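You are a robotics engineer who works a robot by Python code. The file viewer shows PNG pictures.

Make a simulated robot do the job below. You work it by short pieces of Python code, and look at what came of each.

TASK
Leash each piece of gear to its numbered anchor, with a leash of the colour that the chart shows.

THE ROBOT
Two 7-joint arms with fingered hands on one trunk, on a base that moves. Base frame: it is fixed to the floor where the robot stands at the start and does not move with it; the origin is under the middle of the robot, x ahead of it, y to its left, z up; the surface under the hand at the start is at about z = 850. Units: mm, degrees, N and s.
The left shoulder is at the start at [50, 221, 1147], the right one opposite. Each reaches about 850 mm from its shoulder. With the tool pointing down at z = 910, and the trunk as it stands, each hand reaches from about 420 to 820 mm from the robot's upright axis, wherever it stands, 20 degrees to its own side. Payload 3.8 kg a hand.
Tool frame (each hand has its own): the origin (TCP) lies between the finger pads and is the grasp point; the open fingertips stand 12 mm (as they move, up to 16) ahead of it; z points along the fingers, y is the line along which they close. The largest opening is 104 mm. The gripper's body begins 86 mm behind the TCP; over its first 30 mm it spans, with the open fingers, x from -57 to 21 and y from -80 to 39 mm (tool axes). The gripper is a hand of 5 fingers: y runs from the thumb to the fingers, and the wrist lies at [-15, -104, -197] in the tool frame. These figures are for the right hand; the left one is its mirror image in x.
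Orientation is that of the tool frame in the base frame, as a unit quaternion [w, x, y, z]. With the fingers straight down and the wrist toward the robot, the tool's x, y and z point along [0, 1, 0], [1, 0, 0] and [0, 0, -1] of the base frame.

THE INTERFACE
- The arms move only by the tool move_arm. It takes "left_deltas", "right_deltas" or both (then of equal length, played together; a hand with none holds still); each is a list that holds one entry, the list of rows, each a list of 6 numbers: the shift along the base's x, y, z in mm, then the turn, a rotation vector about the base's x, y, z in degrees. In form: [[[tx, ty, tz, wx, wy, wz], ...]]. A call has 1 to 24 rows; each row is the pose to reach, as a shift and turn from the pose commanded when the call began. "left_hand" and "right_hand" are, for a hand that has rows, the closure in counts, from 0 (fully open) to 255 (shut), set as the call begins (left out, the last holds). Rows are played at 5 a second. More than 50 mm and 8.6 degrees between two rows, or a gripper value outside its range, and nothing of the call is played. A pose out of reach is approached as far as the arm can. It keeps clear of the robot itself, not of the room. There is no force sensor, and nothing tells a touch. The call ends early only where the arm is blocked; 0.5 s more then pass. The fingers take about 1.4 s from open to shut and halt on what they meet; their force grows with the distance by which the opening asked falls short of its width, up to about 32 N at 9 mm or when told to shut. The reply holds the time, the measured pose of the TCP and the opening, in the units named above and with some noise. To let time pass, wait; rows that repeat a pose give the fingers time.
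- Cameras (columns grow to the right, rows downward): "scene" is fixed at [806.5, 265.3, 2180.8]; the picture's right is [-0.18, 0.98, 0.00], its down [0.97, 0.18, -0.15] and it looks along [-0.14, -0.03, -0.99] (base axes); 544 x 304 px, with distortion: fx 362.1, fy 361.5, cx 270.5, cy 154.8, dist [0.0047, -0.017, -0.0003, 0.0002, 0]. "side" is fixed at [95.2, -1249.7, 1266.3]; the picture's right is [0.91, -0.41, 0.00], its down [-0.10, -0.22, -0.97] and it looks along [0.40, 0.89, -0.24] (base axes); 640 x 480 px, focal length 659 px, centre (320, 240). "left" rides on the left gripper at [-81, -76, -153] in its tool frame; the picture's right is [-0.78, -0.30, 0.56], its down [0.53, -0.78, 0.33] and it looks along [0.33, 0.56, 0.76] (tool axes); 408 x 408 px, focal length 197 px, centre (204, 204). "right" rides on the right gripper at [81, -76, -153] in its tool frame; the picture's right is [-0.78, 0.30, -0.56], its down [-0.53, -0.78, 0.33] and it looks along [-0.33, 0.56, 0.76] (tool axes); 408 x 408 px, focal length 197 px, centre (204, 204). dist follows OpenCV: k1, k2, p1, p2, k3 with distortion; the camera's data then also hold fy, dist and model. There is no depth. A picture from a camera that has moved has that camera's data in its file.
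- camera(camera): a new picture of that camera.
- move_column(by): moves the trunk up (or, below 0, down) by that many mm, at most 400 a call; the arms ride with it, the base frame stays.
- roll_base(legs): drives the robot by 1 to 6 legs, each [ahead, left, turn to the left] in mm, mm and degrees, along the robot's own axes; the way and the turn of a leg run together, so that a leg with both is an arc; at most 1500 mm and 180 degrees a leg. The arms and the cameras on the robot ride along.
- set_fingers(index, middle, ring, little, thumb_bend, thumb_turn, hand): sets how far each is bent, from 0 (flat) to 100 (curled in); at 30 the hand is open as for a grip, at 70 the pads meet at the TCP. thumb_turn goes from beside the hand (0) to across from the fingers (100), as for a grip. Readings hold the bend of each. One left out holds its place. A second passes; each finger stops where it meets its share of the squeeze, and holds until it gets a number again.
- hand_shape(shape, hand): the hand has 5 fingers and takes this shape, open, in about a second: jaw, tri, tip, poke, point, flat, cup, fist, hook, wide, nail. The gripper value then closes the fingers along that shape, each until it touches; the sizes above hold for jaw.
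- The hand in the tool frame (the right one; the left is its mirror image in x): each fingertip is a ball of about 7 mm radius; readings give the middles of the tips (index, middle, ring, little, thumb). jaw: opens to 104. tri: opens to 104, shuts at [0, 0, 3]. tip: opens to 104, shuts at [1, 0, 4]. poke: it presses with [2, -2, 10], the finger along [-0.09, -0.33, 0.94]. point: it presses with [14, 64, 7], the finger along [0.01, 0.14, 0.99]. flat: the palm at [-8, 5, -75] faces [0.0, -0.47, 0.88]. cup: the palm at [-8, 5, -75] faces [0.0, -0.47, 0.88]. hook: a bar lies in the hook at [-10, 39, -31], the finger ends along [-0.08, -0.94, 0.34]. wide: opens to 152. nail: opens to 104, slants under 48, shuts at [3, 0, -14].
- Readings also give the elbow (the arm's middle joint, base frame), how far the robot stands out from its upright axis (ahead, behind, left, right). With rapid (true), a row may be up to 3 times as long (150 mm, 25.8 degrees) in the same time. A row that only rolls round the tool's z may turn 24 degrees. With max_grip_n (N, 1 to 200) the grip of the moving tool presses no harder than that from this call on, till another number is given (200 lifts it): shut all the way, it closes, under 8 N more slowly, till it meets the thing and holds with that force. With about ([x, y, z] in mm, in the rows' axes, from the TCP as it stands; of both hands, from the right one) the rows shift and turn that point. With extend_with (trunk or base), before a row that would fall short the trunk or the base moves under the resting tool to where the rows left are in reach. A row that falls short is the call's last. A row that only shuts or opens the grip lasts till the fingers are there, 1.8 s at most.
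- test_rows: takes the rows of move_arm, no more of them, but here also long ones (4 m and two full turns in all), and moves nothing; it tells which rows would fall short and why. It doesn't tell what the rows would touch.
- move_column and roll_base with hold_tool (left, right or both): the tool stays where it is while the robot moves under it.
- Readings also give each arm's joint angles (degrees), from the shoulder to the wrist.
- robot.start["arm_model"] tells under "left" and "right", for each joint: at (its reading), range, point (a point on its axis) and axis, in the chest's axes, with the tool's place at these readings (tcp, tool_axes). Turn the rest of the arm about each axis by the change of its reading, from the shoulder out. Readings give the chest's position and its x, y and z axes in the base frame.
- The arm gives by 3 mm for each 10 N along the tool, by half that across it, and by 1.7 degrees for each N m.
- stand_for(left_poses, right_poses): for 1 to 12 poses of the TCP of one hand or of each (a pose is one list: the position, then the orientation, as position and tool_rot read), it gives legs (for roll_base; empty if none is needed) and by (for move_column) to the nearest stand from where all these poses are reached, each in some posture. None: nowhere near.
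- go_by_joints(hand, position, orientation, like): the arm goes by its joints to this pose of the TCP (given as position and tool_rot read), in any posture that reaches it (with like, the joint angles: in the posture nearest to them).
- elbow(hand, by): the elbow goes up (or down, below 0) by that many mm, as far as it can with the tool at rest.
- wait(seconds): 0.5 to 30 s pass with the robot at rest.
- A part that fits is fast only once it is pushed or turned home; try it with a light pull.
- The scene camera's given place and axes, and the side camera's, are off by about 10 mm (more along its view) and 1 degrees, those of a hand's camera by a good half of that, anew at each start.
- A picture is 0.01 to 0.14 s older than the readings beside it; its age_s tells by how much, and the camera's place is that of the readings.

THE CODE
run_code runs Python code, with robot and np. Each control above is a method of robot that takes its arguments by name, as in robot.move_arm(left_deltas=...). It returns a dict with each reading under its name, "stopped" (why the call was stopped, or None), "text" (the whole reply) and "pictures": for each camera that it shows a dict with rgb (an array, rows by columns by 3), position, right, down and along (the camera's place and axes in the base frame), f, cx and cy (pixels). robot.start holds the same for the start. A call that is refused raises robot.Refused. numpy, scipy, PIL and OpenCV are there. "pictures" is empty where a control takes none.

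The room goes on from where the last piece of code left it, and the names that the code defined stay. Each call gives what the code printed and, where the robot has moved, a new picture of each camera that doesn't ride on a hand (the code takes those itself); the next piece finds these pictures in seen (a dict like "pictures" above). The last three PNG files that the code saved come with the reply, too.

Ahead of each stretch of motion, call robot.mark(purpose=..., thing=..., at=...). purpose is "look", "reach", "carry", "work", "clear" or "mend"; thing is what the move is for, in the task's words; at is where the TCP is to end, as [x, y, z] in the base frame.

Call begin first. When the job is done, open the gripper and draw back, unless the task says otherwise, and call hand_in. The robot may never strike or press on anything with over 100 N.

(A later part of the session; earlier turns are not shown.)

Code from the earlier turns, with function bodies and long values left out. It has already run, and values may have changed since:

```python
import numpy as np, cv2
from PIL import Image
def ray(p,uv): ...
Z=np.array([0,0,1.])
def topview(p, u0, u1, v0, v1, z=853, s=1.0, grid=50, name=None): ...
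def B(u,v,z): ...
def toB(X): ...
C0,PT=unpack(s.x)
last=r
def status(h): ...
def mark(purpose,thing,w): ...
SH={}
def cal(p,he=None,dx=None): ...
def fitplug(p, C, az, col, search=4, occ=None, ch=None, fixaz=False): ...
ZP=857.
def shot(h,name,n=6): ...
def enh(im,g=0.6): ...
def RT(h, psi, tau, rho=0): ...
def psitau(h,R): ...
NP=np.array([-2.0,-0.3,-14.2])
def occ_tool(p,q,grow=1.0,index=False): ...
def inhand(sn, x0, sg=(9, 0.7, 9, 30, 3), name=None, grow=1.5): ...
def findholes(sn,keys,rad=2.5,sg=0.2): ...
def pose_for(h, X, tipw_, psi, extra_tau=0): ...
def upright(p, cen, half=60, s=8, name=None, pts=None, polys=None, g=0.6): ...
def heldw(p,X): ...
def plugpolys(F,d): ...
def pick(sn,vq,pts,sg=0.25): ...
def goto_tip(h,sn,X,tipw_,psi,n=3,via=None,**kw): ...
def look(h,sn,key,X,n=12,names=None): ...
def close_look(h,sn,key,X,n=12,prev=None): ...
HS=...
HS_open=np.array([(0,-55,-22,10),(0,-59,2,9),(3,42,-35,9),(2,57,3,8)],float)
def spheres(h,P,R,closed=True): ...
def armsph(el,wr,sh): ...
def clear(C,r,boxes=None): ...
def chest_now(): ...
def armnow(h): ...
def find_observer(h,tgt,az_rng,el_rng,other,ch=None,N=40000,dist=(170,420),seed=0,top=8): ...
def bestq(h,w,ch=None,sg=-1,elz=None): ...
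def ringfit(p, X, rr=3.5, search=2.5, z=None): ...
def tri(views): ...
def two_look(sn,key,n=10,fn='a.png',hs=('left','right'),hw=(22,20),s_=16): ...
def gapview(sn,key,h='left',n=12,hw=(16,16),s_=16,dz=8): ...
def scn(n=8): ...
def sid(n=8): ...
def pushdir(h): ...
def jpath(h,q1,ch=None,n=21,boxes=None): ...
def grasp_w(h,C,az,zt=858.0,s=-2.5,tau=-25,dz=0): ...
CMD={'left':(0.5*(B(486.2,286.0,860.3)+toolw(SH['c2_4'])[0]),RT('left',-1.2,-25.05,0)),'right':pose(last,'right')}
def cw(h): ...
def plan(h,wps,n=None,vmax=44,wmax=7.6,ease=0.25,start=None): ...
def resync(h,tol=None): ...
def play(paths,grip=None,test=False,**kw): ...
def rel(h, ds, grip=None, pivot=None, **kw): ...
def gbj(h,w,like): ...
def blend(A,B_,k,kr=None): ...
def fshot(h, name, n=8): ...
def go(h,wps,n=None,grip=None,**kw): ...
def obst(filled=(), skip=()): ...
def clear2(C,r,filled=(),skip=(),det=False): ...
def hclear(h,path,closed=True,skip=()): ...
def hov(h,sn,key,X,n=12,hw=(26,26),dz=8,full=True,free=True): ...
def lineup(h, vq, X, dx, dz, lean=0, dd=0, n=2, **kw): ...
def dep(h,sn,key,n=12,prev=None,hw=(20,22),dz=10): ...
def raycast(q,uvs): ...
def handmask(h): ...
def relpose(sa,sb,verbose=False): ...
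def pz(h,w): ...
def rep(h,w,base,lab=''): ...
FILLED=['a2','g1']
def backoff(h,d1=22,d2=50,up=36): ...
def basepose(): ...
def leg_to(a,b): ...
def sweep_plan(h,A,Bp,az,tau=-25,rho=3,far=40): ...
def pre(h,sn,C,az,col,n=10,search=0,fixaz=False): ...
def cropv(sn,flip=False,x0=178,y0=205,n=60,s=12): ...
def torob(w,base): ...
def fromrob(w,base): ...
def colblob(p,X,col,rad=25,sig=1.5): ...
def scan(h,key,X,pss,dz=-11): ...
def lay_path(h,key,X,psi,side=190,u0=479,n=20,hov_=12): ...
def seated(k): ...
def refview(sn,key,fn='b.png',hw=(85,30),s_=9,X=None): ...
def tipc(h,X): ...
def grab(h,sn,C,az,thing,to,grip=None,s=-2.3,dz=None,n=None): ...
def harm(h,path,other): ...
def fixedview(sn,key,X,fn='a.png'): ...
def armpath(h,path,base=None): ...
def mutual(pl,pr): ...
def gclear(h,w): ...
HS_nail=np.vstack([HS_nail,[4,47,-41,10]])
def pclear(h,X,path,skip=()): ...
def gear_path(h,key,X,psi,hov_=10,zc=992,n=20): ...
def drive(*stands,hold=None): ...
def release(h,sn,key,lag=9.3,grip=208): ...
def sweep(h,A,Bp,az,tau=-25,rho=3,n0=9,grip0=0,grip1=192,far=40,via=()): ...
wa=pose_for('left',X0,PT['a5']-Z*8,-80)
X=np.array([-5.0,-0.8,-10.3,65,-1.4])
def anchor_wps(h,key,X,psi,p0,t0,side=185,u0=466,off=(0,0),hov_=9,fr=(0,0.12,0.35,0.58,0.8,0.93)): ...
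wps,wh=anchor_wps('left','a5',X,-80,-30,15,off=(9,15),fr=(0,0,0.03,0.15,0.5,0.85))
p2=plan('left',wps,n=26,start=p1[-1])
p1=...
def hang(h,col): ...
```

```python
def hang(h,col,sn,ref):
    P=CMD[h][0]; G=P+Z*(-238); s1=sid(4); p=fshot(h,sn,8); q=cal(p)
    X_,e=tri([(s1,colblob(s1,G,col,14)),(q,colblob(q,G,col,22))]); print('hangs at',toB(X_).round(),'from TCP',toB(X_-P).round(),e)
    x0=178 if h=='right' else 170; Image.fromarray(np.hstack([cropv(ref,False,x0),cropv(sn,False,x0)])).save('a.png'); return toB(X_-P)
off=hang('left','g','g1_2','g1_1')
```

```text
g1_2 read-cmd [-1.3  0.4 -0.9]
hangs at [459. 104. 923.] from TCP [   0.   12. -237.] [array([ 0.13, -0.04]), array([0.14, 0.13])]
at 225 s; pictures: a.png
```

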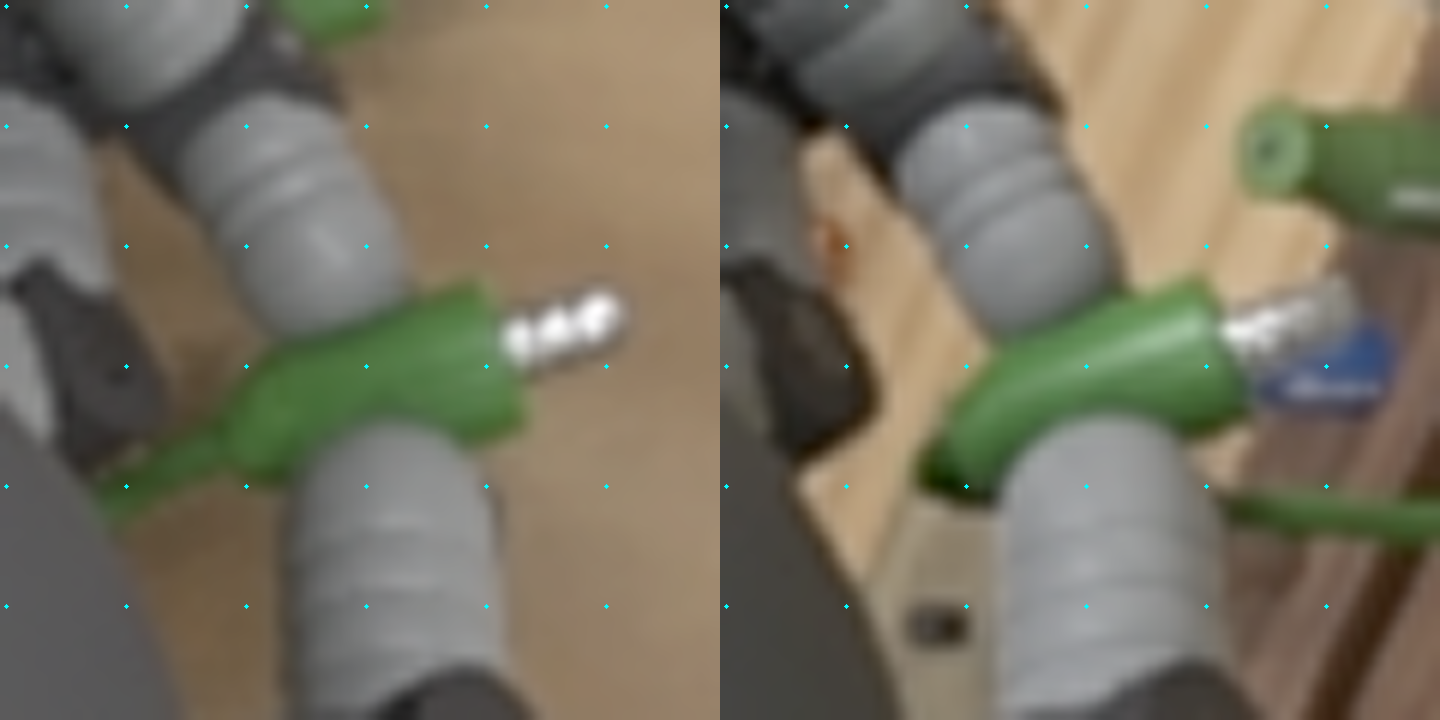

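```python
wps,wh=anchor_wps('left','a5',X,-80,-29,15,off=(0,12),u0=464,fr=(0,0,0.03,0.15,0.5,0.85))
p2=plan('left',wps,n=24,ease=0.18); print(len(p2),hclear('left',p2))
assert play({'left':p2},test=True)
play({'left':p2}); status('left')
SR=np.array([160,0,25.]); wrA=grasp_w('right',PT['rA2'],155); wt=fromrob(torob((wrA[0]-50,wrA[1]-45,1060,wrA[3],-12,0),SR),basepose()); print(np.round(wt))
rep('right',wrA,tuple(SR),'rA'); b=bestq('right',wt,elz=1100); print(b[0].round(),b[2].round()); print(jpath('right',b[0],n=9).round().astype(int).tolist())
vq=hov('left','g1_3','a5',X,dz=14,full=False); refview('g1_3','a5',hw=(90,36),X=X)
S=scn(); topview(S,420,720,40,480,860,2.5,50,'c.png');
```

```text
24 [295. 287. 268. 242. 219. 199. 178. 154. 134. 121. 112. 104.  98.  93.  87.  83.  79.  74.  67.  57.  47.  30.  22.  21.]
24 rows: every row is in reach
left t 230.3 pos [575.  284.3 907.6] psi,tau,roll [-80.2  64.9  -1.3] w 5.4 tips [-4.4, 7.7, -13.8] [-2.3, -13.0, -15.0] el [ 148.  536. 1140.] q [ 66.  91. -86. 123. -35. -12.  41.]
[ 471. -308. 1060.   32.  -12.    0.]
rA (np.float64(160.0), np.float64(0.0), np.float64(25.0)) r q[60, 49, -49, 67, 104, -70, -30] m45 el[546, -292, 1033] wr[833, -131, 1017] | q[92, 54, -104, 67, -40, 54, 138] m33 el[567, -296, 1120] wr[833, -131, 1017]
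[ 81.  70. -53.  97. 106. -78. -10.] [ 110. -468. 1132.]
[[293, -373, 1098, 264, 434], [314, -374, 1096, 251, 419], [336, -373, 1093, 238, 403], [359, -370, 1089, 225, 387], [382, -363, 1084, 212, 371], [404, -354, 1079, 200, 354], [427, -342, 1073, 188, 339], [449, -327, 1067, 179, 326], [471, -308, 1060, 172, 314]]
g1_3 read-cmd [ 0.6  0.3 -0.5]
tip-hole [0.16 0.14 8.85] w 5.4 [-4.4, 7.7, -13.8] [-2.3, -13.0, -15.0]
at 230 s; pictures: scene, side, a.png, b.png, c.png
```

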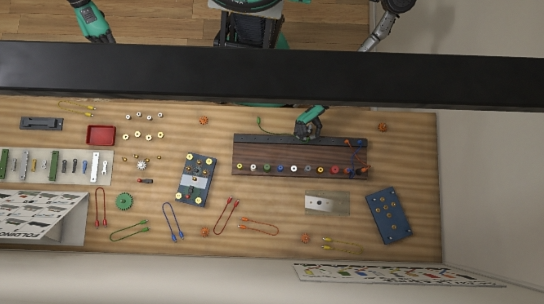

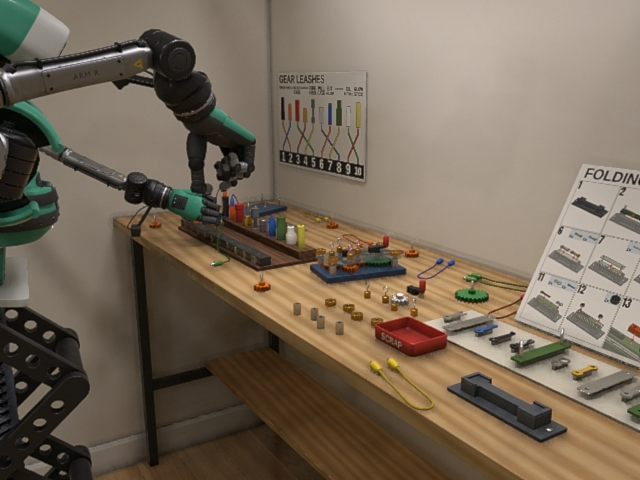

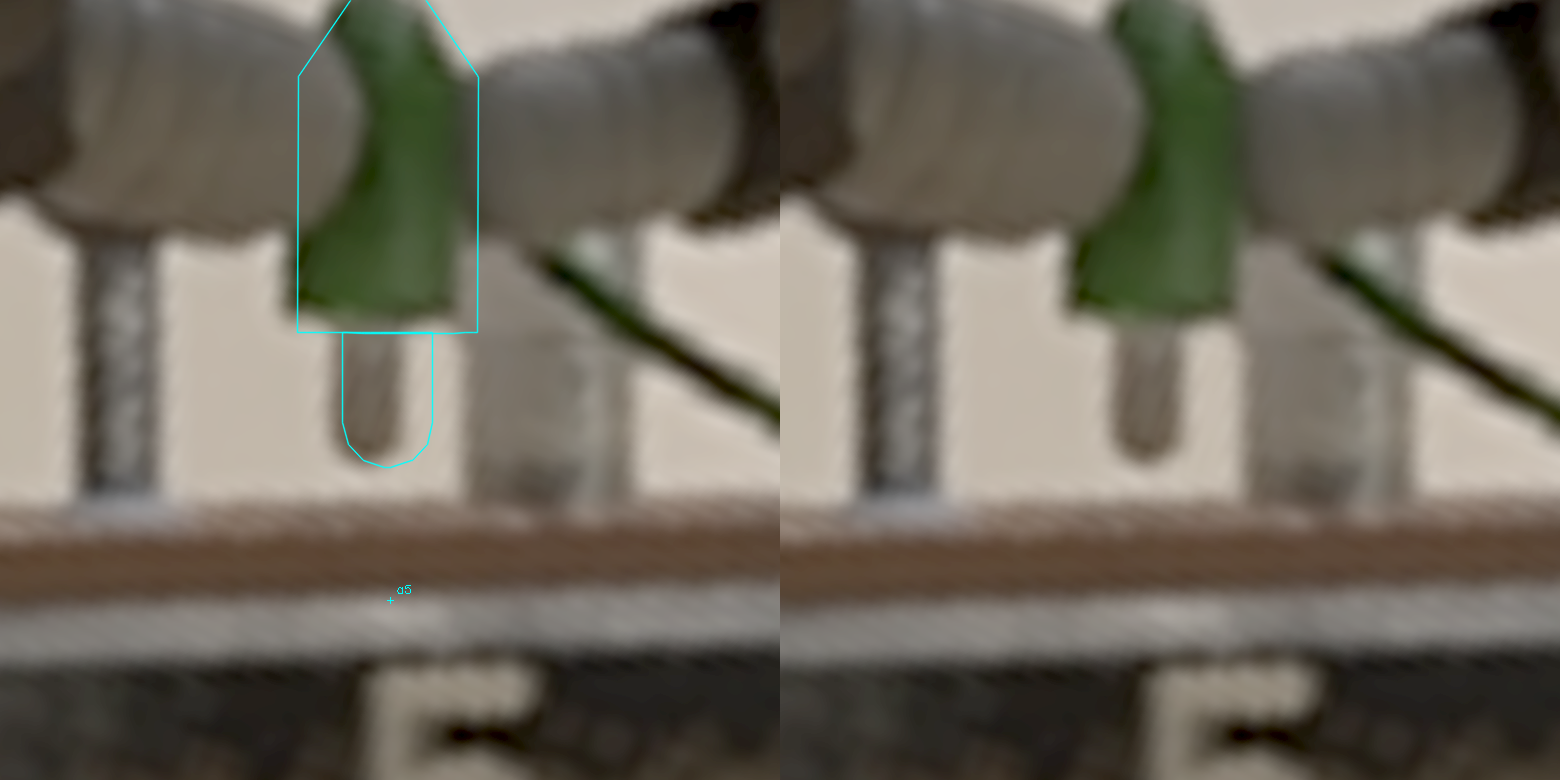

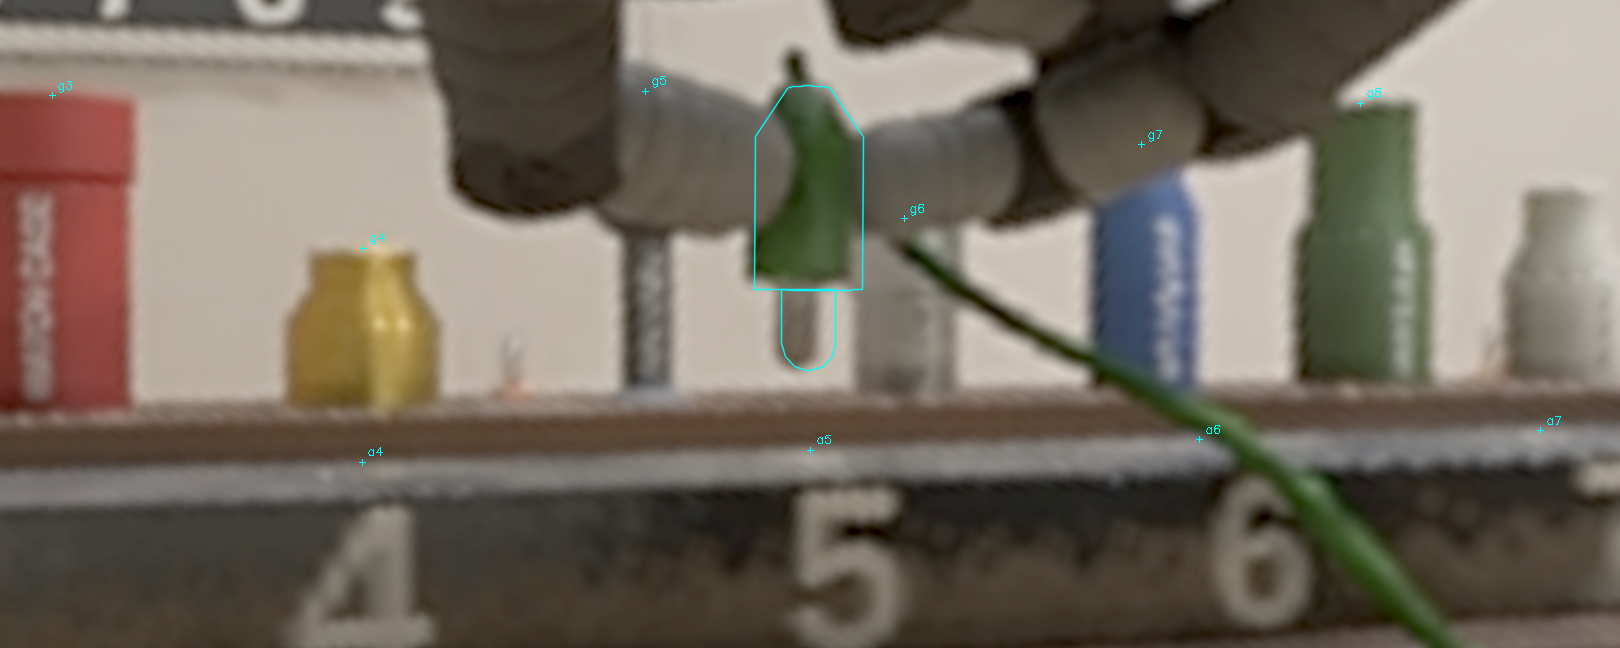

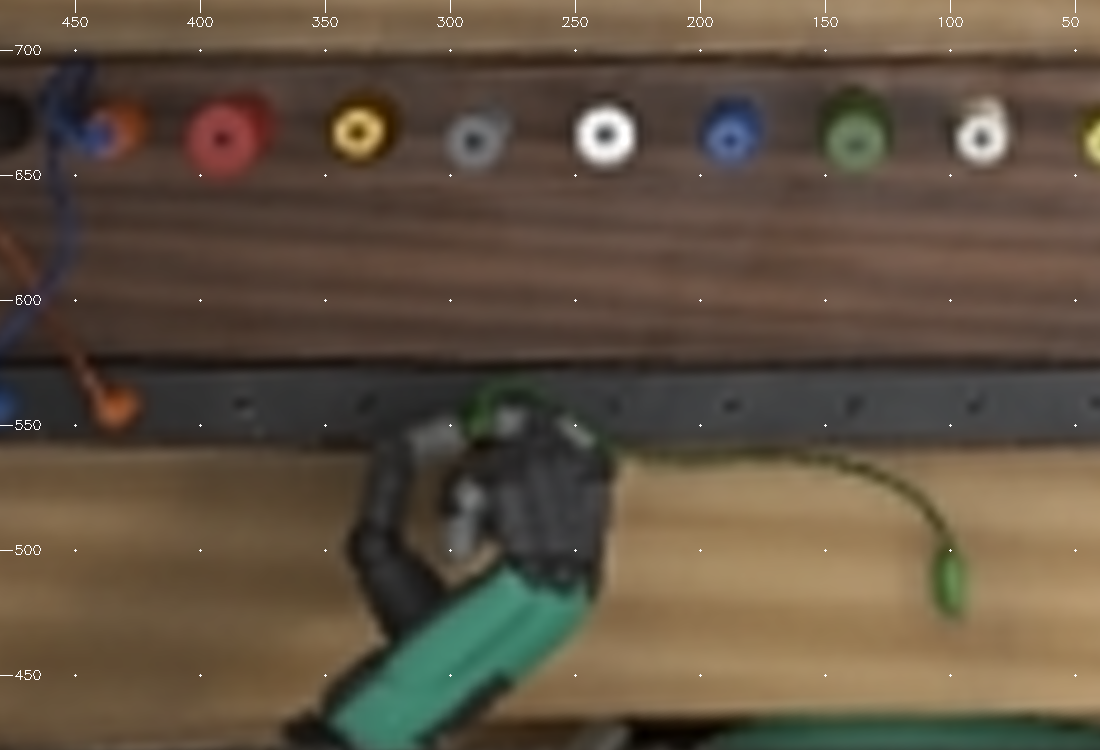

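```python
fixedview('g1_3','a5',X)
S=scn(16); C2,az2,e=fitplug(S,B(488,100,ZP),-175,'g',3); print(toB(C2),az2,e)
for t in(-25,-18,-12,-8):
    print(t,[(a_,gclear('left',grasp_w('left',C2,a_,tau=t))[:2]) for a_ in(-175,-185,-195)])
for al in(72,78):
    print(al); FILLED.append('a5'); scan('left','g3',np.array([-3.1,-0.8,-11.3,al,-1]),(0,-20,-30,-40,-50,-60)); FILLED.pop()
```

```text
[485.39 101.43 856.98] -177.78116133836673 0.013978967351428012
-25 [(-175, (np.float64(-8.7), 19)), (-185, (np.float64(-5.1), 16)), (-195, (np.float64(-2.0), 16))]
-18 [(-175, (np.float64(-5.5), 19)), (-185, (np.float64(-3.2), 16)), (-195, (np.float64(-0.2), 16))]
-12 [(-175, (np.float64(-2.4), 16)), (-185, (np.float64(-1.0), 16)), (-195, (np.float64(2.0), 16))]
-8 [(-175, (np.float64(0.1), 16)), (-185, (np.float64(1.5), 16)), (-195, (np.float64(4.3), 16))]
72
0 (np.float64(9.7), 5, [673.0, 283.0, 934.0, 9.0], np.float64(8.3)) ([39, 17, -14, 83, -47, -78, -12], 37, [266, 306, 924]) cam [592. 211. 905.]
-20 (np.float64(9.8), 2, [673.0, 283.0, 934.0, 9.0], np.float64(5.1)) ([53, 56, -56, 98, -10, -75, 10], 40, [259, 458, 1033]) cam [540. 249. 905.]
-30 (np.float64(15.5), 2, [673.0, 283.0, 934.0, 9.0], np.float64(17.2)) ([45, 61, -49, 103, -10, -63, 7], 41, [232, 478, 1035]) cam [519. 274. 905.]
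-40 (np.float64(23.3), 13, [673.0, 283.0, 934.0, 9.0], np.float64(30.4)) ([35, 65, -38, 105, -8, -50, 3], 39, [206, 493, 1035]) cam [504. 302. 905.]
-50 (np.float64(18.3), 21, [673.0, 427.0, 940.0, 6.0], np.float64(33.8)) ([24, 66, -26, 106, -3, -36, -4], 38, [184, 502, 1033]) cam [493. 333. 905.]
-60 (np.float64(12.5), 21, [673.0, 427.0, 940.0, 6.0], np.float64(33.8)) ([15, 66, -16, 104, 11, -22, -21], 40, [167, 507, 1030]) cam [488. 365. 905.]
78
0 (np.float64(0.9), 5, [673.0, 283.0, 934.0, 9.0], np.float64(-3.1)) ([39, 19, -19, 81, -50, -78, -10], 37, [266, 314, 926]) cam [593. 215. 887.]
-20 (np.float64(3.1), 2, [673.0, 283.0, 934.0, 9.0], np.float64(-10.9)) ([51, 54, -56, 97, -18, -75, 9], 40, [258, 452, 1022]) cam [542. 253. 887.]
-30 (np.float64(10.3), 2, [673.0, 283.0, 934.0, 9.0], np.float64(7.0)) ([43, 59, -49, 102, -18, -64, 7], 42, [231, 473, 1024]) cam [522. 278. 887.]
-40 (np.float64(19.5), 13, [673.0, 283.0, 934.0, 9.0], np.float64(16.5)) ([32, 63, -38, 105, -18, -50, 5], 39, [204, 489, 1025]) cam [507. 305. 887.]
-50 (np.float64(18.5), 21, [673.0, 427.0, 940.0, 6.0], np.float64(16.5)) ([22, 65, -26, 105, -16, -35, 1], 39, [180, 499, 1024]) cam [496. 335. 887.]
-60 (np.float64(12.7), 21, [673.0, 427.0, 940.0, 6.0], np.float64(16.5)) ([13, 65, -15, 104, -8, -20, -8], 40, [163, 504, 1022]) cam [491. 367. 887.]
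at 230 s; pictures: a.png
```

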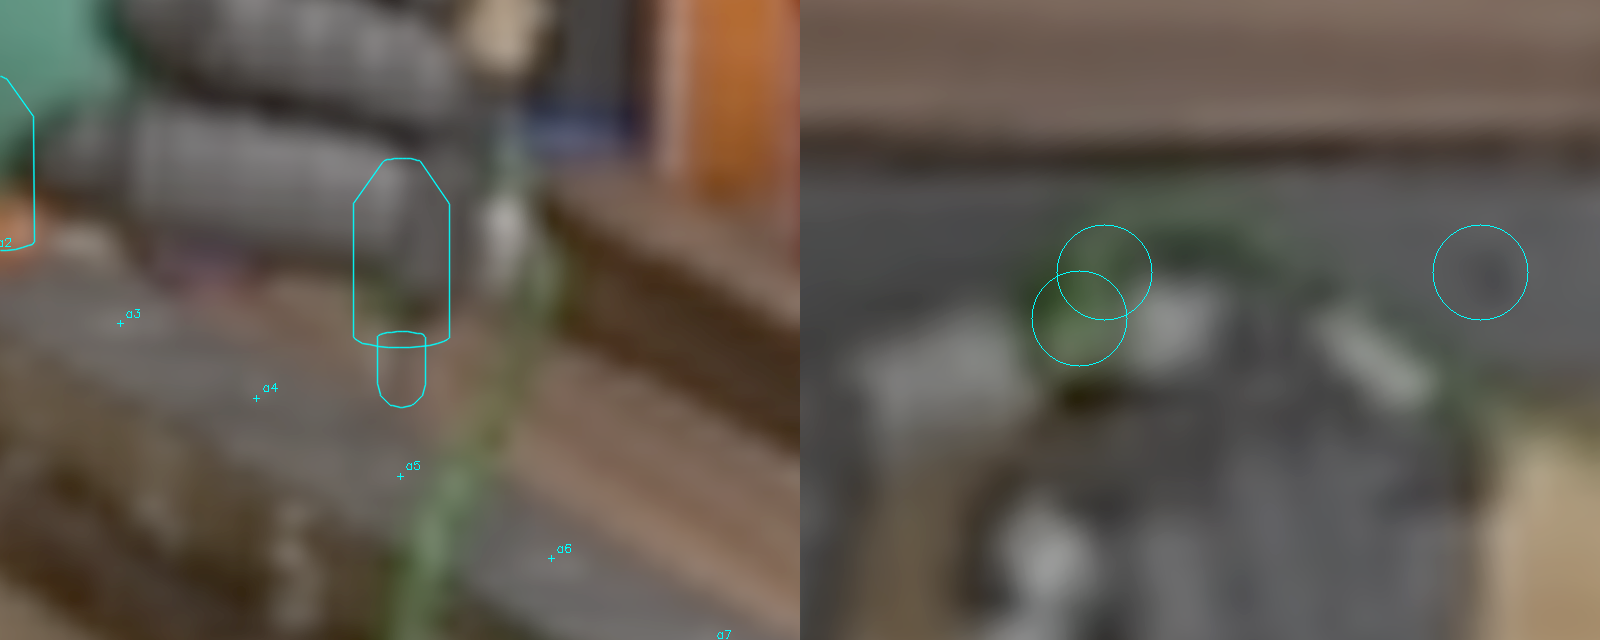

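```python
mark('work','green leash plug into anchor 5',wa)
lineup('left',vq,X,1.9,-13.2,-1.5,dd=0.4,n=3,grip=255,max_grip_n=9)
i0=dep('left','g1_4','a5'); relpose('g1_3','g1_4',True)
```

```text
g1_4 lag(read-cmd) [-0.1 -0.1  1.4] w 5.0 [-4.3, 8.2, -13.3] [-2.3, -13.0, -15.0]
g1_3 g1_4 228 shift [ -0.29  -1.   -12.64] turn [-1.49  0.32  0.05] med 0.17
at 231 s; pictures: scene, side, a.png
```

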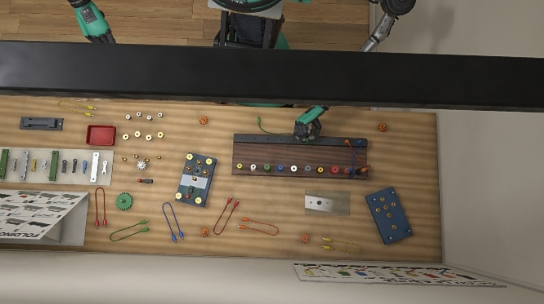

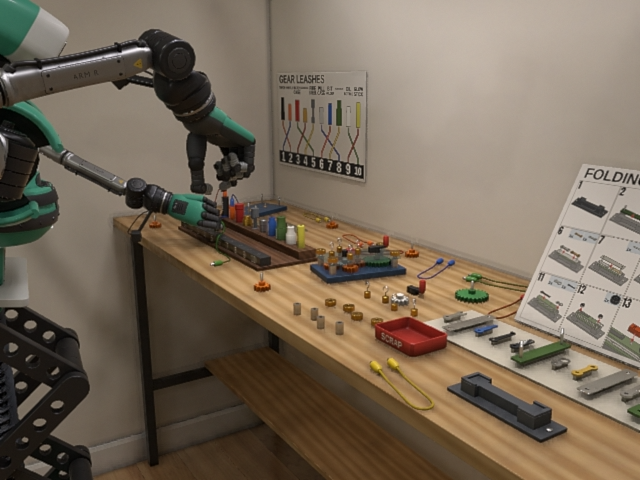

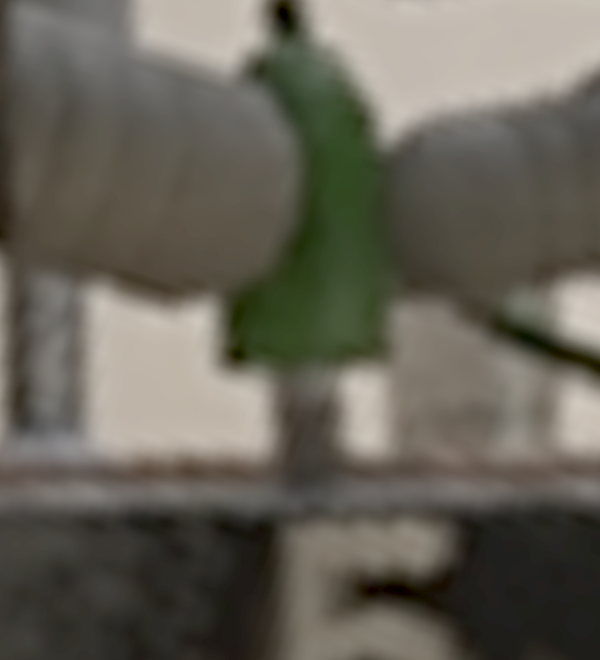

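```python
def press(h,sn,key,prev=None,tot=16.3,ff=1.0):
    d=pushdir(h)
    rel(h,[tuple(d*[f*ff,f*ff,z*tot/16.5]) for z,f in zip((0.5,2,4.5,7.5,10.5,13.5,16.5),(0.5,2,3.5,5,6,6.5,7))],grip=255,max_grip_n=200)
    im=dep(h,sn,key,prev=prev); print('camera below top %.1f'%(PT[key][2]-cal(SH[sn])['position'][2])); return im
i1=press('left','g1_5','a5',i0); relpose('g1_4','g1_5',True)
```

```text
g1_5 lag(read-cmd) [-2.4 -0.2  7.7] w 2.5 [-4.3, 8.2, -13.3] [-1.5, -11.5, -15.4]
camera below top 5.8
g1_4 g1_5 203 shift [ 0.62  0.25 -9.53] turn [ 0.15 -0.25 -0.03] med 0.15
at 233 s; pictures: scene, side, a.png
```

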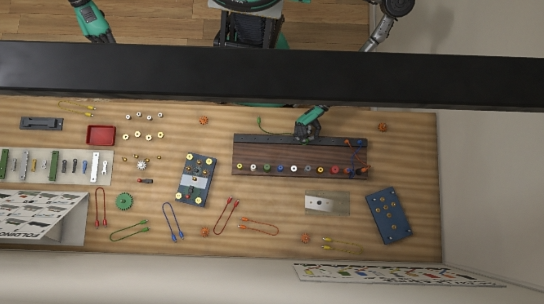

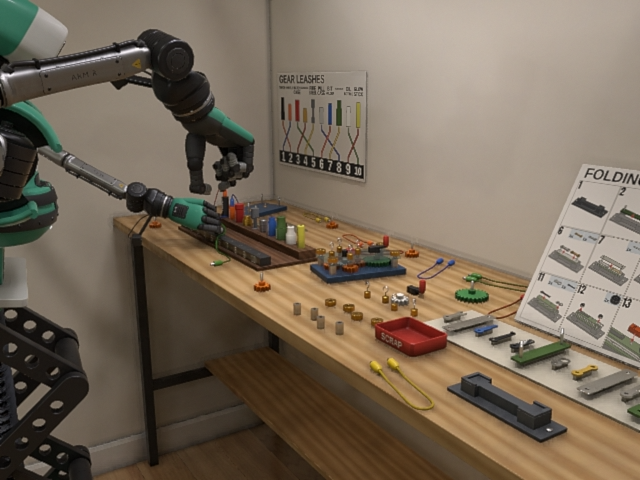

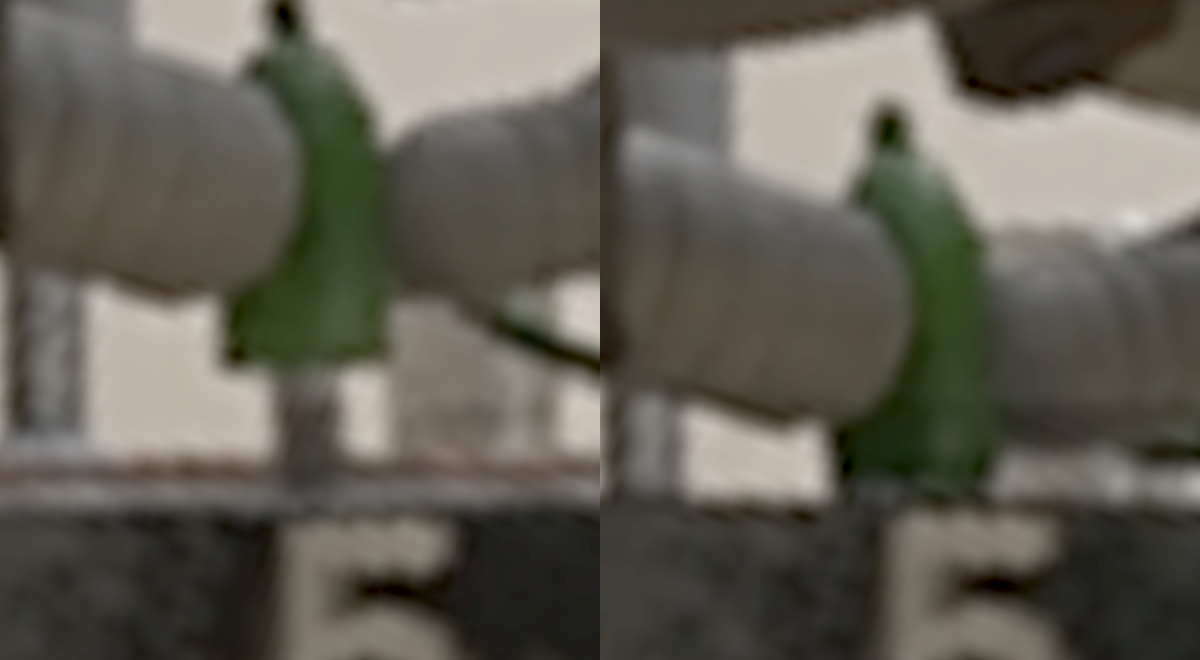

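```python
status('left'); status('right'); print(cw('left'), cw('right'), basepose())
```

```text
left t 233.2 pos [574.6 282.5 886.2] psi,tau,roll [-80.2  64.9  -2.7] w 2.5 tips [-4.3, 8.2, -13.3] [-1.5, -11.5, -15.4] el [ 157.  533. 1132.] q [ 64.  89. -88. 120. -52. -14.  58.]
right t 233.2 pos [ 291.1 -372.9 1100.1] psi,tau,roll [27.3 -0.  -0.3] w 19.6 tips [2.4, 16.2, -13.0] [3.1, -17.7, -15.1] el [-111. -435. 1220.] q [ 73. 119. -46. 125. 128. -67. -24.]
(np.float64(576.6534712500728), np.float64(282.89143133756835), np.float64(878.1196087750984), np.float64(-80.08390988361283), np.float64(64.32037759341131), np.float64(-2.664978245790118)) (np.float64(294.00558636778993), np.float64(-373.8575733946445), np.float64(1099.6), np.float64(27.33005883757229), np.float64(-0.0), np.float64(-0.0)) [ 6.71 40.36 -7.9 ]
at 233 s; pictures: none, as the robot has not moved
```

```python
h='left'
mark('clear','green leash, plug in anchor 5',(560,310,925))
im=release('left','g1_6','a5'); status(h)
S=scn(16); im=topview(S,420,720,-20,330,857,3,50); Image.fromarray(enh(im,0.8)).save('b.png')
```

```text
g1_6 lag(read-cmd) [-1.2  0.6  0.3] w 20.6 [-2.4, 17.3, -13.6] [-1.7, -17.1, -14.5]
left t 235.3 pos [574.3 282.9 887.9] psi,tau,roll [-80.2  64.5  -2.6] w 20.6 tips [-2.4, 17.3, -13.6] [-1.7, -17.1, -14.5] el [ 157.  537. 1135.] q [ 64.  90. -87. 120. -50. -13.  56.]
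at 235 s; pictures: scene, side, a.png, b.png
```

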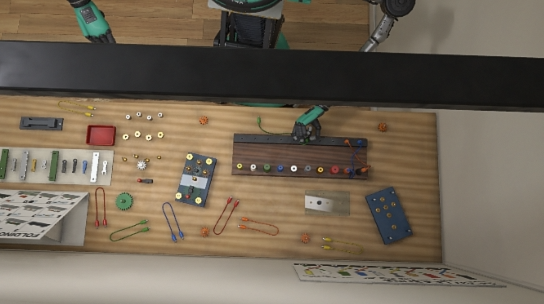

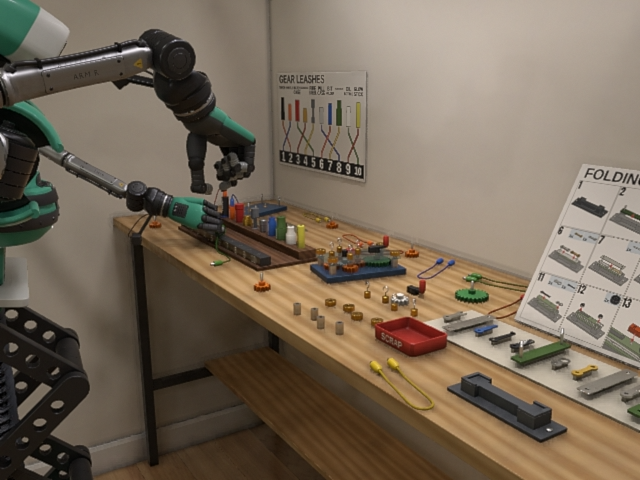

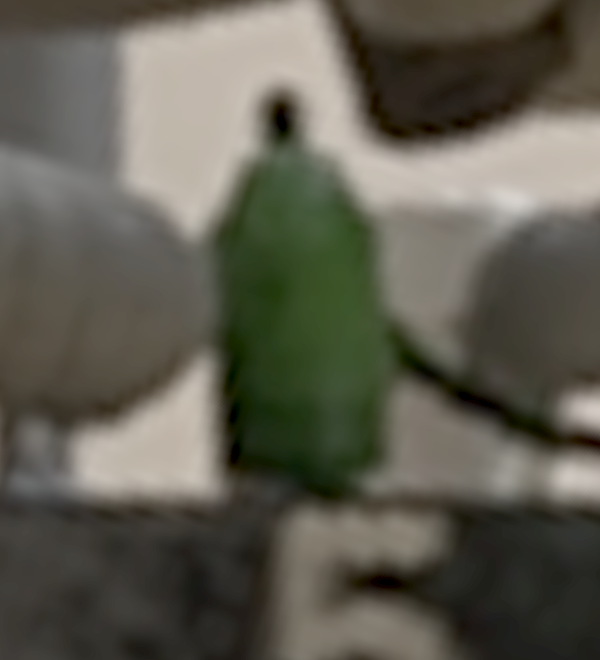

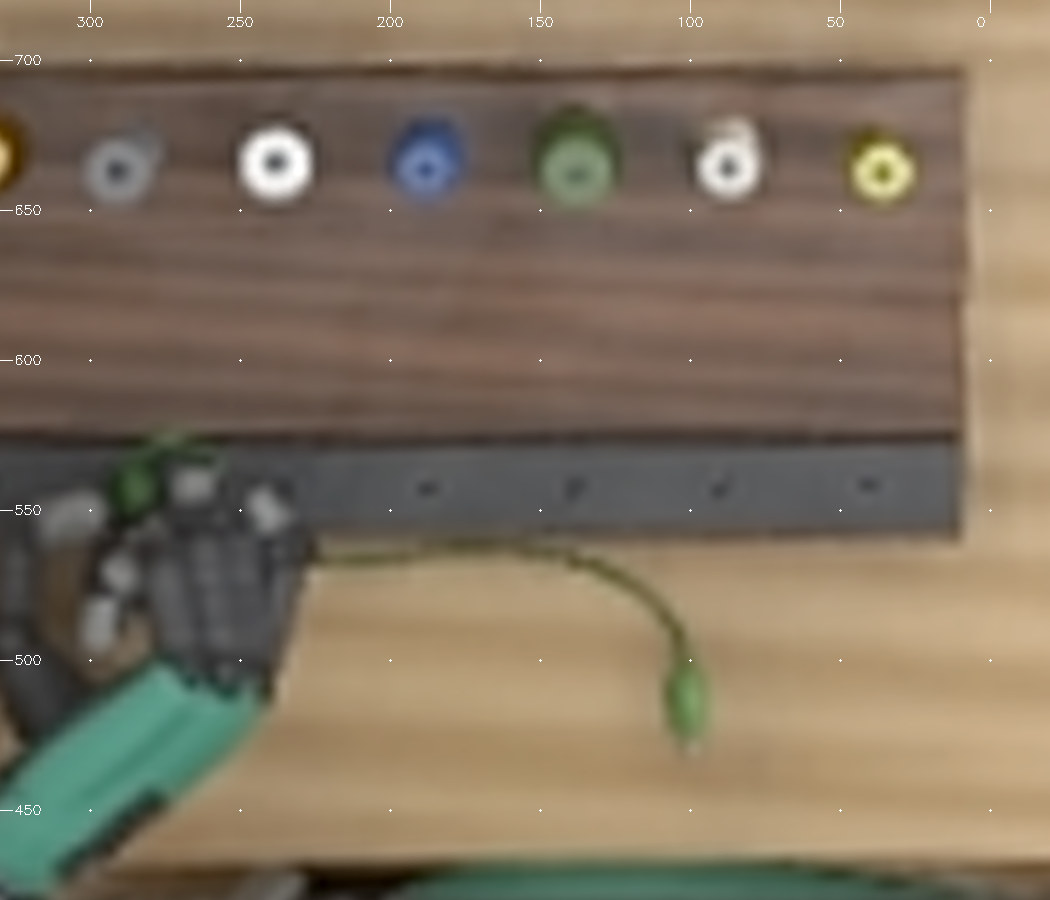

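```python
C,az,e=fitplug(S,B(485.4,101.4,857),-178,'g',search=3); print(toB(C),az,e)
print(np.round(HS),np.round(HS_nail),np.round(HS_open))
for tau in(-25,-20,-15,-12,-10,-5):
    print(tau,[ (a_,gclear('left',grasp_w('left',C,a_,s=-1,tau=tau))) for a_ in(-178,-165,-150)])
for pit in(65,72,78):
    Xp=np.array([-3.05,-0.8,-11.25,pit,-1.4]); print('pitch',pit); scan('left','g3',Xp,(-10,-20,-30,-45,-60,-75,-90,-105))
```

```text
[484.93 102.12 857.  ] -177.94814519810978 0.01297868512407411
[[ -17.   10.  -88.   25.]
 [ -40.   10.  -85.   20.]
 [   5.   15.  -85.   20.]
 [ -17.  -20. -105.   25.]
 [ -40.  -20. -103.   20.]
 [   5.  -20. -103.   22.]
 [ -15.  -62. -138.   42.]
 [ -15.  -85. -170.   38.]
 [ -15. -104. -197.   48.]
 [  84.  -82. -161.   20.]
 [  50.  -76. -155.   10.]
 [   5.  -42.  -85.   17.]
 [   3.  -48.  -55.   13.]
 [   5.   30.  -70.   10.]
 [ -10.   15.  -35.   12.]
 [ -27.   12.  -42.   12.]
 [ -42.    8.  -48.   12.]
 [ -10.   30.  -45.   10.]
 [ -27.   27.  -50.   10.]
 [ -42.   22.  -55.   10.]] [[  2. -13. -15.   8.]
 [  2. -34. -15.  10.]
 [  3. -42. -35.  11.]
 [  3.   9. -14.   7.]
 [  3.  26. -20.   8.]
 [  4.  38. -37.   9.]
 [  4.  47. -41.  10.]] [[  0. -55. -22.  10.]
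 [  0. -59.   2.   9.]
 [  3.  42. -35.   9.]
 [  2.  57.   3.   8.]]
-25 [(-178, (np.float64(-5.8), 19, [544.0, 82.0, 876.0])), (-165, (np.float64(-8.8), 19, [547.0, 96.0, 876.0])), (-150, (np.float64(-8.4), 19, [546.0, 112.0, 876.0]))]
-20 [(-178, (np.float64(-4.0), 19, [542.0, 82.0, 881.0])), (-165, (np.float64(-7.1), 19, [545.0, 95.0, 881.0])), (-150, (np.float64(-6.8), 19, [545.0, 111.0, 881.0]))]
-15 [(-178, (np.float64(-1.4), 16, [537.0, 96.0, 879.0])), (-165, (np.float64(-2.9), 19, [543.0, 95.0, 886.0])), (-150, (np.float64(-2.8), 19, [543.0, 110.0, 886.0]))]
-12 [(-178, (np.float64(-0.2), 16, [536.0, 96.0, 882.0])), (-165, (np.float64(-0.4), 16, [536.0, 107.0, 882.0])), (-150, (np.float64(0.1), 19, [542.0, 109.0, 889.0]))]
-10 [(-178, (np.float64(0.9), 16, [535.0, 96.0, 884.0])), (-165, (np.float64(0.7), 16, [536.0, 107.0, 884.0])), (-150, (np.float64(2.1), 19, [541.0, 109.0, 891.0]))]
-5 [(-178, (np.float64(4.5), 16, [533.0, 95.0, 888.0])), (-165, (np.float64(4.3), 16, [533.0, 106.0, 888.0])), (-150, (np.float64(6.8), 16, [530.0, 119.0, 888.0]))]
pitch 65
-10 (np.float64(17.5), 2, [673.0, 283.0, 934.0, 9.0], np.float64(23.9)) ([42, 40, -32, 93, -18, -80, -1], 35, [262, 403, 970]) cam [564. 225. 925.]
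-20 (np.float64(18.4), 2, [673.0, 283.0, 934.0, 9.0], np.float64(24.8)) ([49, 55, -47, 99, -5, -73, 7], 42, [252, 458, 1024]) cam [539. 247. 925.]
-30 (np.float64(22.8), 2, [673.0, 283.0, 934.0, 9.0], np.float64(33.2)) ([41, 59, -40, 103, -2, -61, 2], 41, [227, 476, 1024]) cam [518. 272. 925.]
-45 (np.float64(21.0), 21, [673.0, 427.0, 940.0, 6.0], np.float64(48.3)) ([27, 63, -24, 105, 7, -43, -11], 39, [193, 493, 1022]) cam [496. 316. 925.]
-60 (np.float64(12.3), 21, [673.0, 427.0, 940.0, 6.0], np.float64(48.7)) ([19, 68, -17, 103, 29, -25, -32], 41, [174, 509, 1040]) cam [485. 364. 925.]
-75 (np.float64(4.3), 21, [673.0, 427.0, 940.0, 6.0], np.float64(48.6)) ([16, 67, -10, 96, 89, -21, -96], 48, [168, 509, 1035]) cam [488. 413. 925.]
-90 (np.float64(-0.9), 21, [673.0, 427.0, 940.0, 6.0], np.float64(42.8)) ([23, 65, -13, 84, 122, -38, -134], 38, [183, 503, 1034]) cam [503. 460. 925.]
-105 (np.float64(-3.9), 22, [673.0, 427.0, 940.0, 6.0], np.float64(27.5)) ([35, 38, 14, 69, 92, -79, -142], 30, [240, 417, 963]) cam [530. 501. 925.]
pitch 72
-10 (np.float64(8.6), 2, [673.0, 283.0, 934.0, 9.0], np.float64(3.2)) ([40, 37, -32, 92, -26, -79, -3], 36, [259, 394, 961]) cam [565. 228. 904.]
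-20 (np.float64(9.9), 2, [673.0, 283.0, 934.0, 9.0], np.float64(4.5)) ([53, 56, -56, 98, -10, -75, 11], 40, [258, 458, 1033]) cam [540. 249. 904.]
-30 (np.float64(15.7), 2, [673.0, 283.0, 934.0, 9.0], np.float64(16.7)) ([45, 61, -49, 103, -10, -63, 8], 41, [232, 478, 1034]) cam [520. 274. 904.]
-45 (np.float64(21.3), 21, [673.0, 427.0, 940.0, 6.0], np.float64(33.2)) ([29, 66, -33, 106, -7, -43, 1], 38, [194, 498, 1034]) cam [498. 317. 904.]
-60 (np.float64(12.6), 21, [673.0, 427.0, 940.0, 6.0], np.float64(33.2)) ([15, 66, -16, 103, 10, -21, -20], 41, [167, 507, 1030]) cam [488. 365. 904.]
-75 (np.float64(4.5), 21, [673.0, 427.0, 940.0, 6.0], np.float64(33.2)) ([11, 65, -8, 97, 92, -14, -105], 47, [159, 507, 1026]) cam [490. 413. 904.]
-90 (np.float64(-0.8), 21, [673.0, 427.0, 940.0, 6.0], np.float64(28.4)) ([17, 47, 8, 85, 103, -47, -137], 35, [177, 456, 961]) cam [506. 459. 904.]
-105 (np.float64(-4.9), 22, [673.0, 427.0, 940.0, 6.0], np.float64(8.2)) ([33, 33, 20, 69, 92, -79, -149], 23, [236, 400, 947]) cam [532. 500. 904.]
pitch 78
-10 (np.float64(1.4), 2, [673.0, 283.0, 934.0, 9.0], np.float64(-14.1)) ([42, 39, -38, 90, -30, -80, -1], 35, [262, 399, 967]) cam [566. 232. 887.]
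-20 (np.float64(3.2), 2, [673.0, 283.0, 934.0, 9.0], np.float64(-11.6)) ([51, 54, -56, 97, -18, -75, 9], 40, [257, 452, 1022]) cam [542. 253. 887.]
-30 (np.float64(10.4), 2, [673.0, 283.0, 934.0, 9.0], np.float64(6.6)) ([43, 59, -49, 102, -18, -63, 8], 42, [231, 473, 1024]) cam [522. 277. 887.]
-45 (np.float64(21.5), 21, [673.0, 427.0, 940.0, 6.0], np.float64(15.9)) ([27, 64, -32, 105, -18, -43, 4], 39, [191, 495, 1024]) cam [501. 320. 887.]
-60 (np.float64(12.8), 21, [673.0, 427.0, 940.0, 6.0], np.float64(15.9)) ([13, 65, -16, 103, -9, -20, -7], 41, [162, 504, 1021]) cam [492. 366. 887.]
-75 (np.float64(4.7), 21, [673.0, 427.0, 940.0, 6.0], np.float64(15.9)) ([9, 63, -7, 97, 105, -9, -124], 47, [153, 504, 1017]) cam [495. 414. 887.]
-90 (np.float64(-0.7), 21, [673.0, 427.0, 940.0, 6.0], np.float64(15.9)) ([19, 33, 19, 85, 93, -55, -144], 28, [183, 406, 920]) cam [510. 459. 887.]
-105 (np.float64(-5.0), 22, [673.0, 427.0, 940.0, 6.0], np.float64(-6.6)) ([33, 29, 26, 69, 91, -81, -155], 17, [236, 383, 936]) cam [536. 498. 887.]
at 235 s; pictures: none, as the robot has not moved
```

```python
print(last['left_fingertips'], NP)
for tau,s_ in((-25,-1),(-12,-1),(-12,0),(-11,0)):
    w=grasp_w('left',C,az,s=s_,tau=tau); P_,R_=B(*w[:3]),RT('left',*w[3:])
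    print(tau,s_,np.round(w,1),gclear('left',w),'in hand',(R_.T@(C-P_)).round(2),[toB(P_+R_@np.array(t)).round().tolist() for t in last['left_fingertips'][1:4]])
wp=grasp_w('left',C,az,s=-0.5,tau=-12,dz=16)
wps=backoff('left')+[(505,200,965,-84,25,0),(wp[0]-4,wp[1]+8,wp[2]+34,wp[3],-8,0),wp]
pl=plan('left',wps,ease=0.2); print(len(pl),hclear('left',pl)); play({'left':pl},test=True)
print(harm('left',pl,armnow('right')))
rep('left',wp,basepose())
```

```text
[[-2.4, 17.3, -13.6], [9.3, -3.3, -48.0], [24.4, -7.5, -56.0], [36.3, -9.1, -64.7], [-1.7, -17.1, -14.5]] [ -2.   -0.3 -14.2]
-25 -1 [481.7 101.7 844.3 -87.9 -25.    0. ] (np.float64(-5.8), 19, [544.0, 82.0, 876.0]) in hand [ -2.48  -0.3  -12.87] [[510.0, 106.0, 884.0], [527.0, 111.0, 885.0], [542.0, 113.0, 888.0]]
-12 -1 [484.9 101.8 843.7 -87.9 -12.    0. ] (np.float64(-0.2), 16, [536.0, 96.0, 882.0]) in hand [ -2.77  -0.3  -13.01] [[504.0, 106.0, 889.0], [520.0, 111.0, 893.0], [534.0, 113.0, 899.0]]
-12 0 [483.9 101.8 843.7 -87.9 -12.    0. ] (np.float64(0.8), 16, [535.0, 96.0, 882.0]) in hand [ -1.79  -0.3  -13.22] [[503.0, 106.0, 889.0], [519.0, 111.0, 893.0], [533.0, 113.0, 899.0]]
-11 0 [484.2 101.8 843.7 -87.9 -11.    0. ] (np.float64(1.3), 16, [535.0, 96.0, 883.0]) in hand [ -1.81  -0.3  -13.22] [[502.0, 106.0, 889.0], [519.0, 111.0, 894.0], [532.0, 113.0, 900.0]]
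15 [ -2.  11.  38.  60.  69.  75.  82.  91. 100.  95.  86.  67.  34.  12.   9.]
15 rows: every row is in reach
[628, 616, 595, 584, 572, 556, 540, 523, 506, 490, 475, 465, 465, 473, 474]
 [ 6.81 40.35 -7.9 ] l q[62, 49, -59, 96, 101, -73, -40] m41 el[293, 430, 1037] wr[536, 208, 1050] | q[76, 53, -77, 96, -70, 65, 137] m34 el[303, 439, 1078] wr[536, 208, 1050]
at 235 s; pictures: scene, side
```

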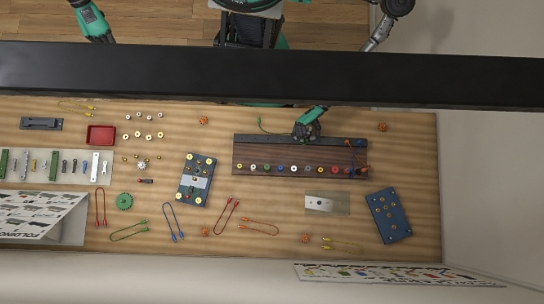

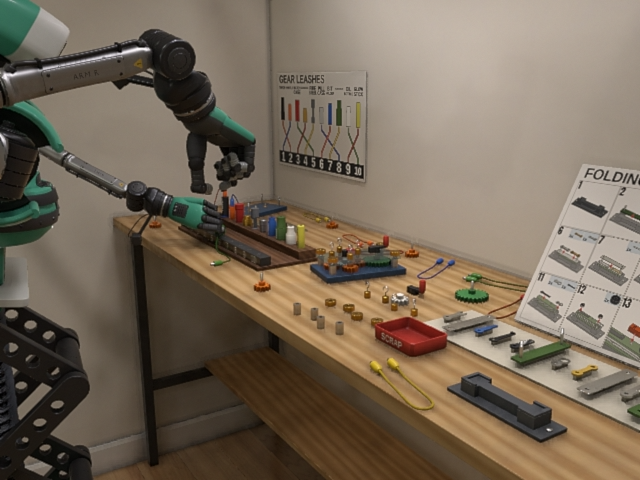

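```python
mark('reach','green leash, second plug',wp)
play({'left':pl},grip={'left':200}); status('left')
C,az=pre('left','g2_0',C,az,'g')
```

```text
left t 238.8 pos [485.2 101.7 859.7] psi,tau,roll [-87.8 -12.1   0.3] w 22.7 tips [-2.9, 17.9, -13.3] [-2.2, -18.8, -14.7] el [ 334.  373. 1250.] q [-52. 146.  30.  95.  -9.  41. 102.]
g2_0 read-cmd [ 0.4 -0.4  0. ]
plug [486.  101.7 857. ] -170.6 rms 0.144 tips [485.2  83.8 873.3] [484.8 120.5 874.6]
at 239 s; pictures: scene, side, a.png
```

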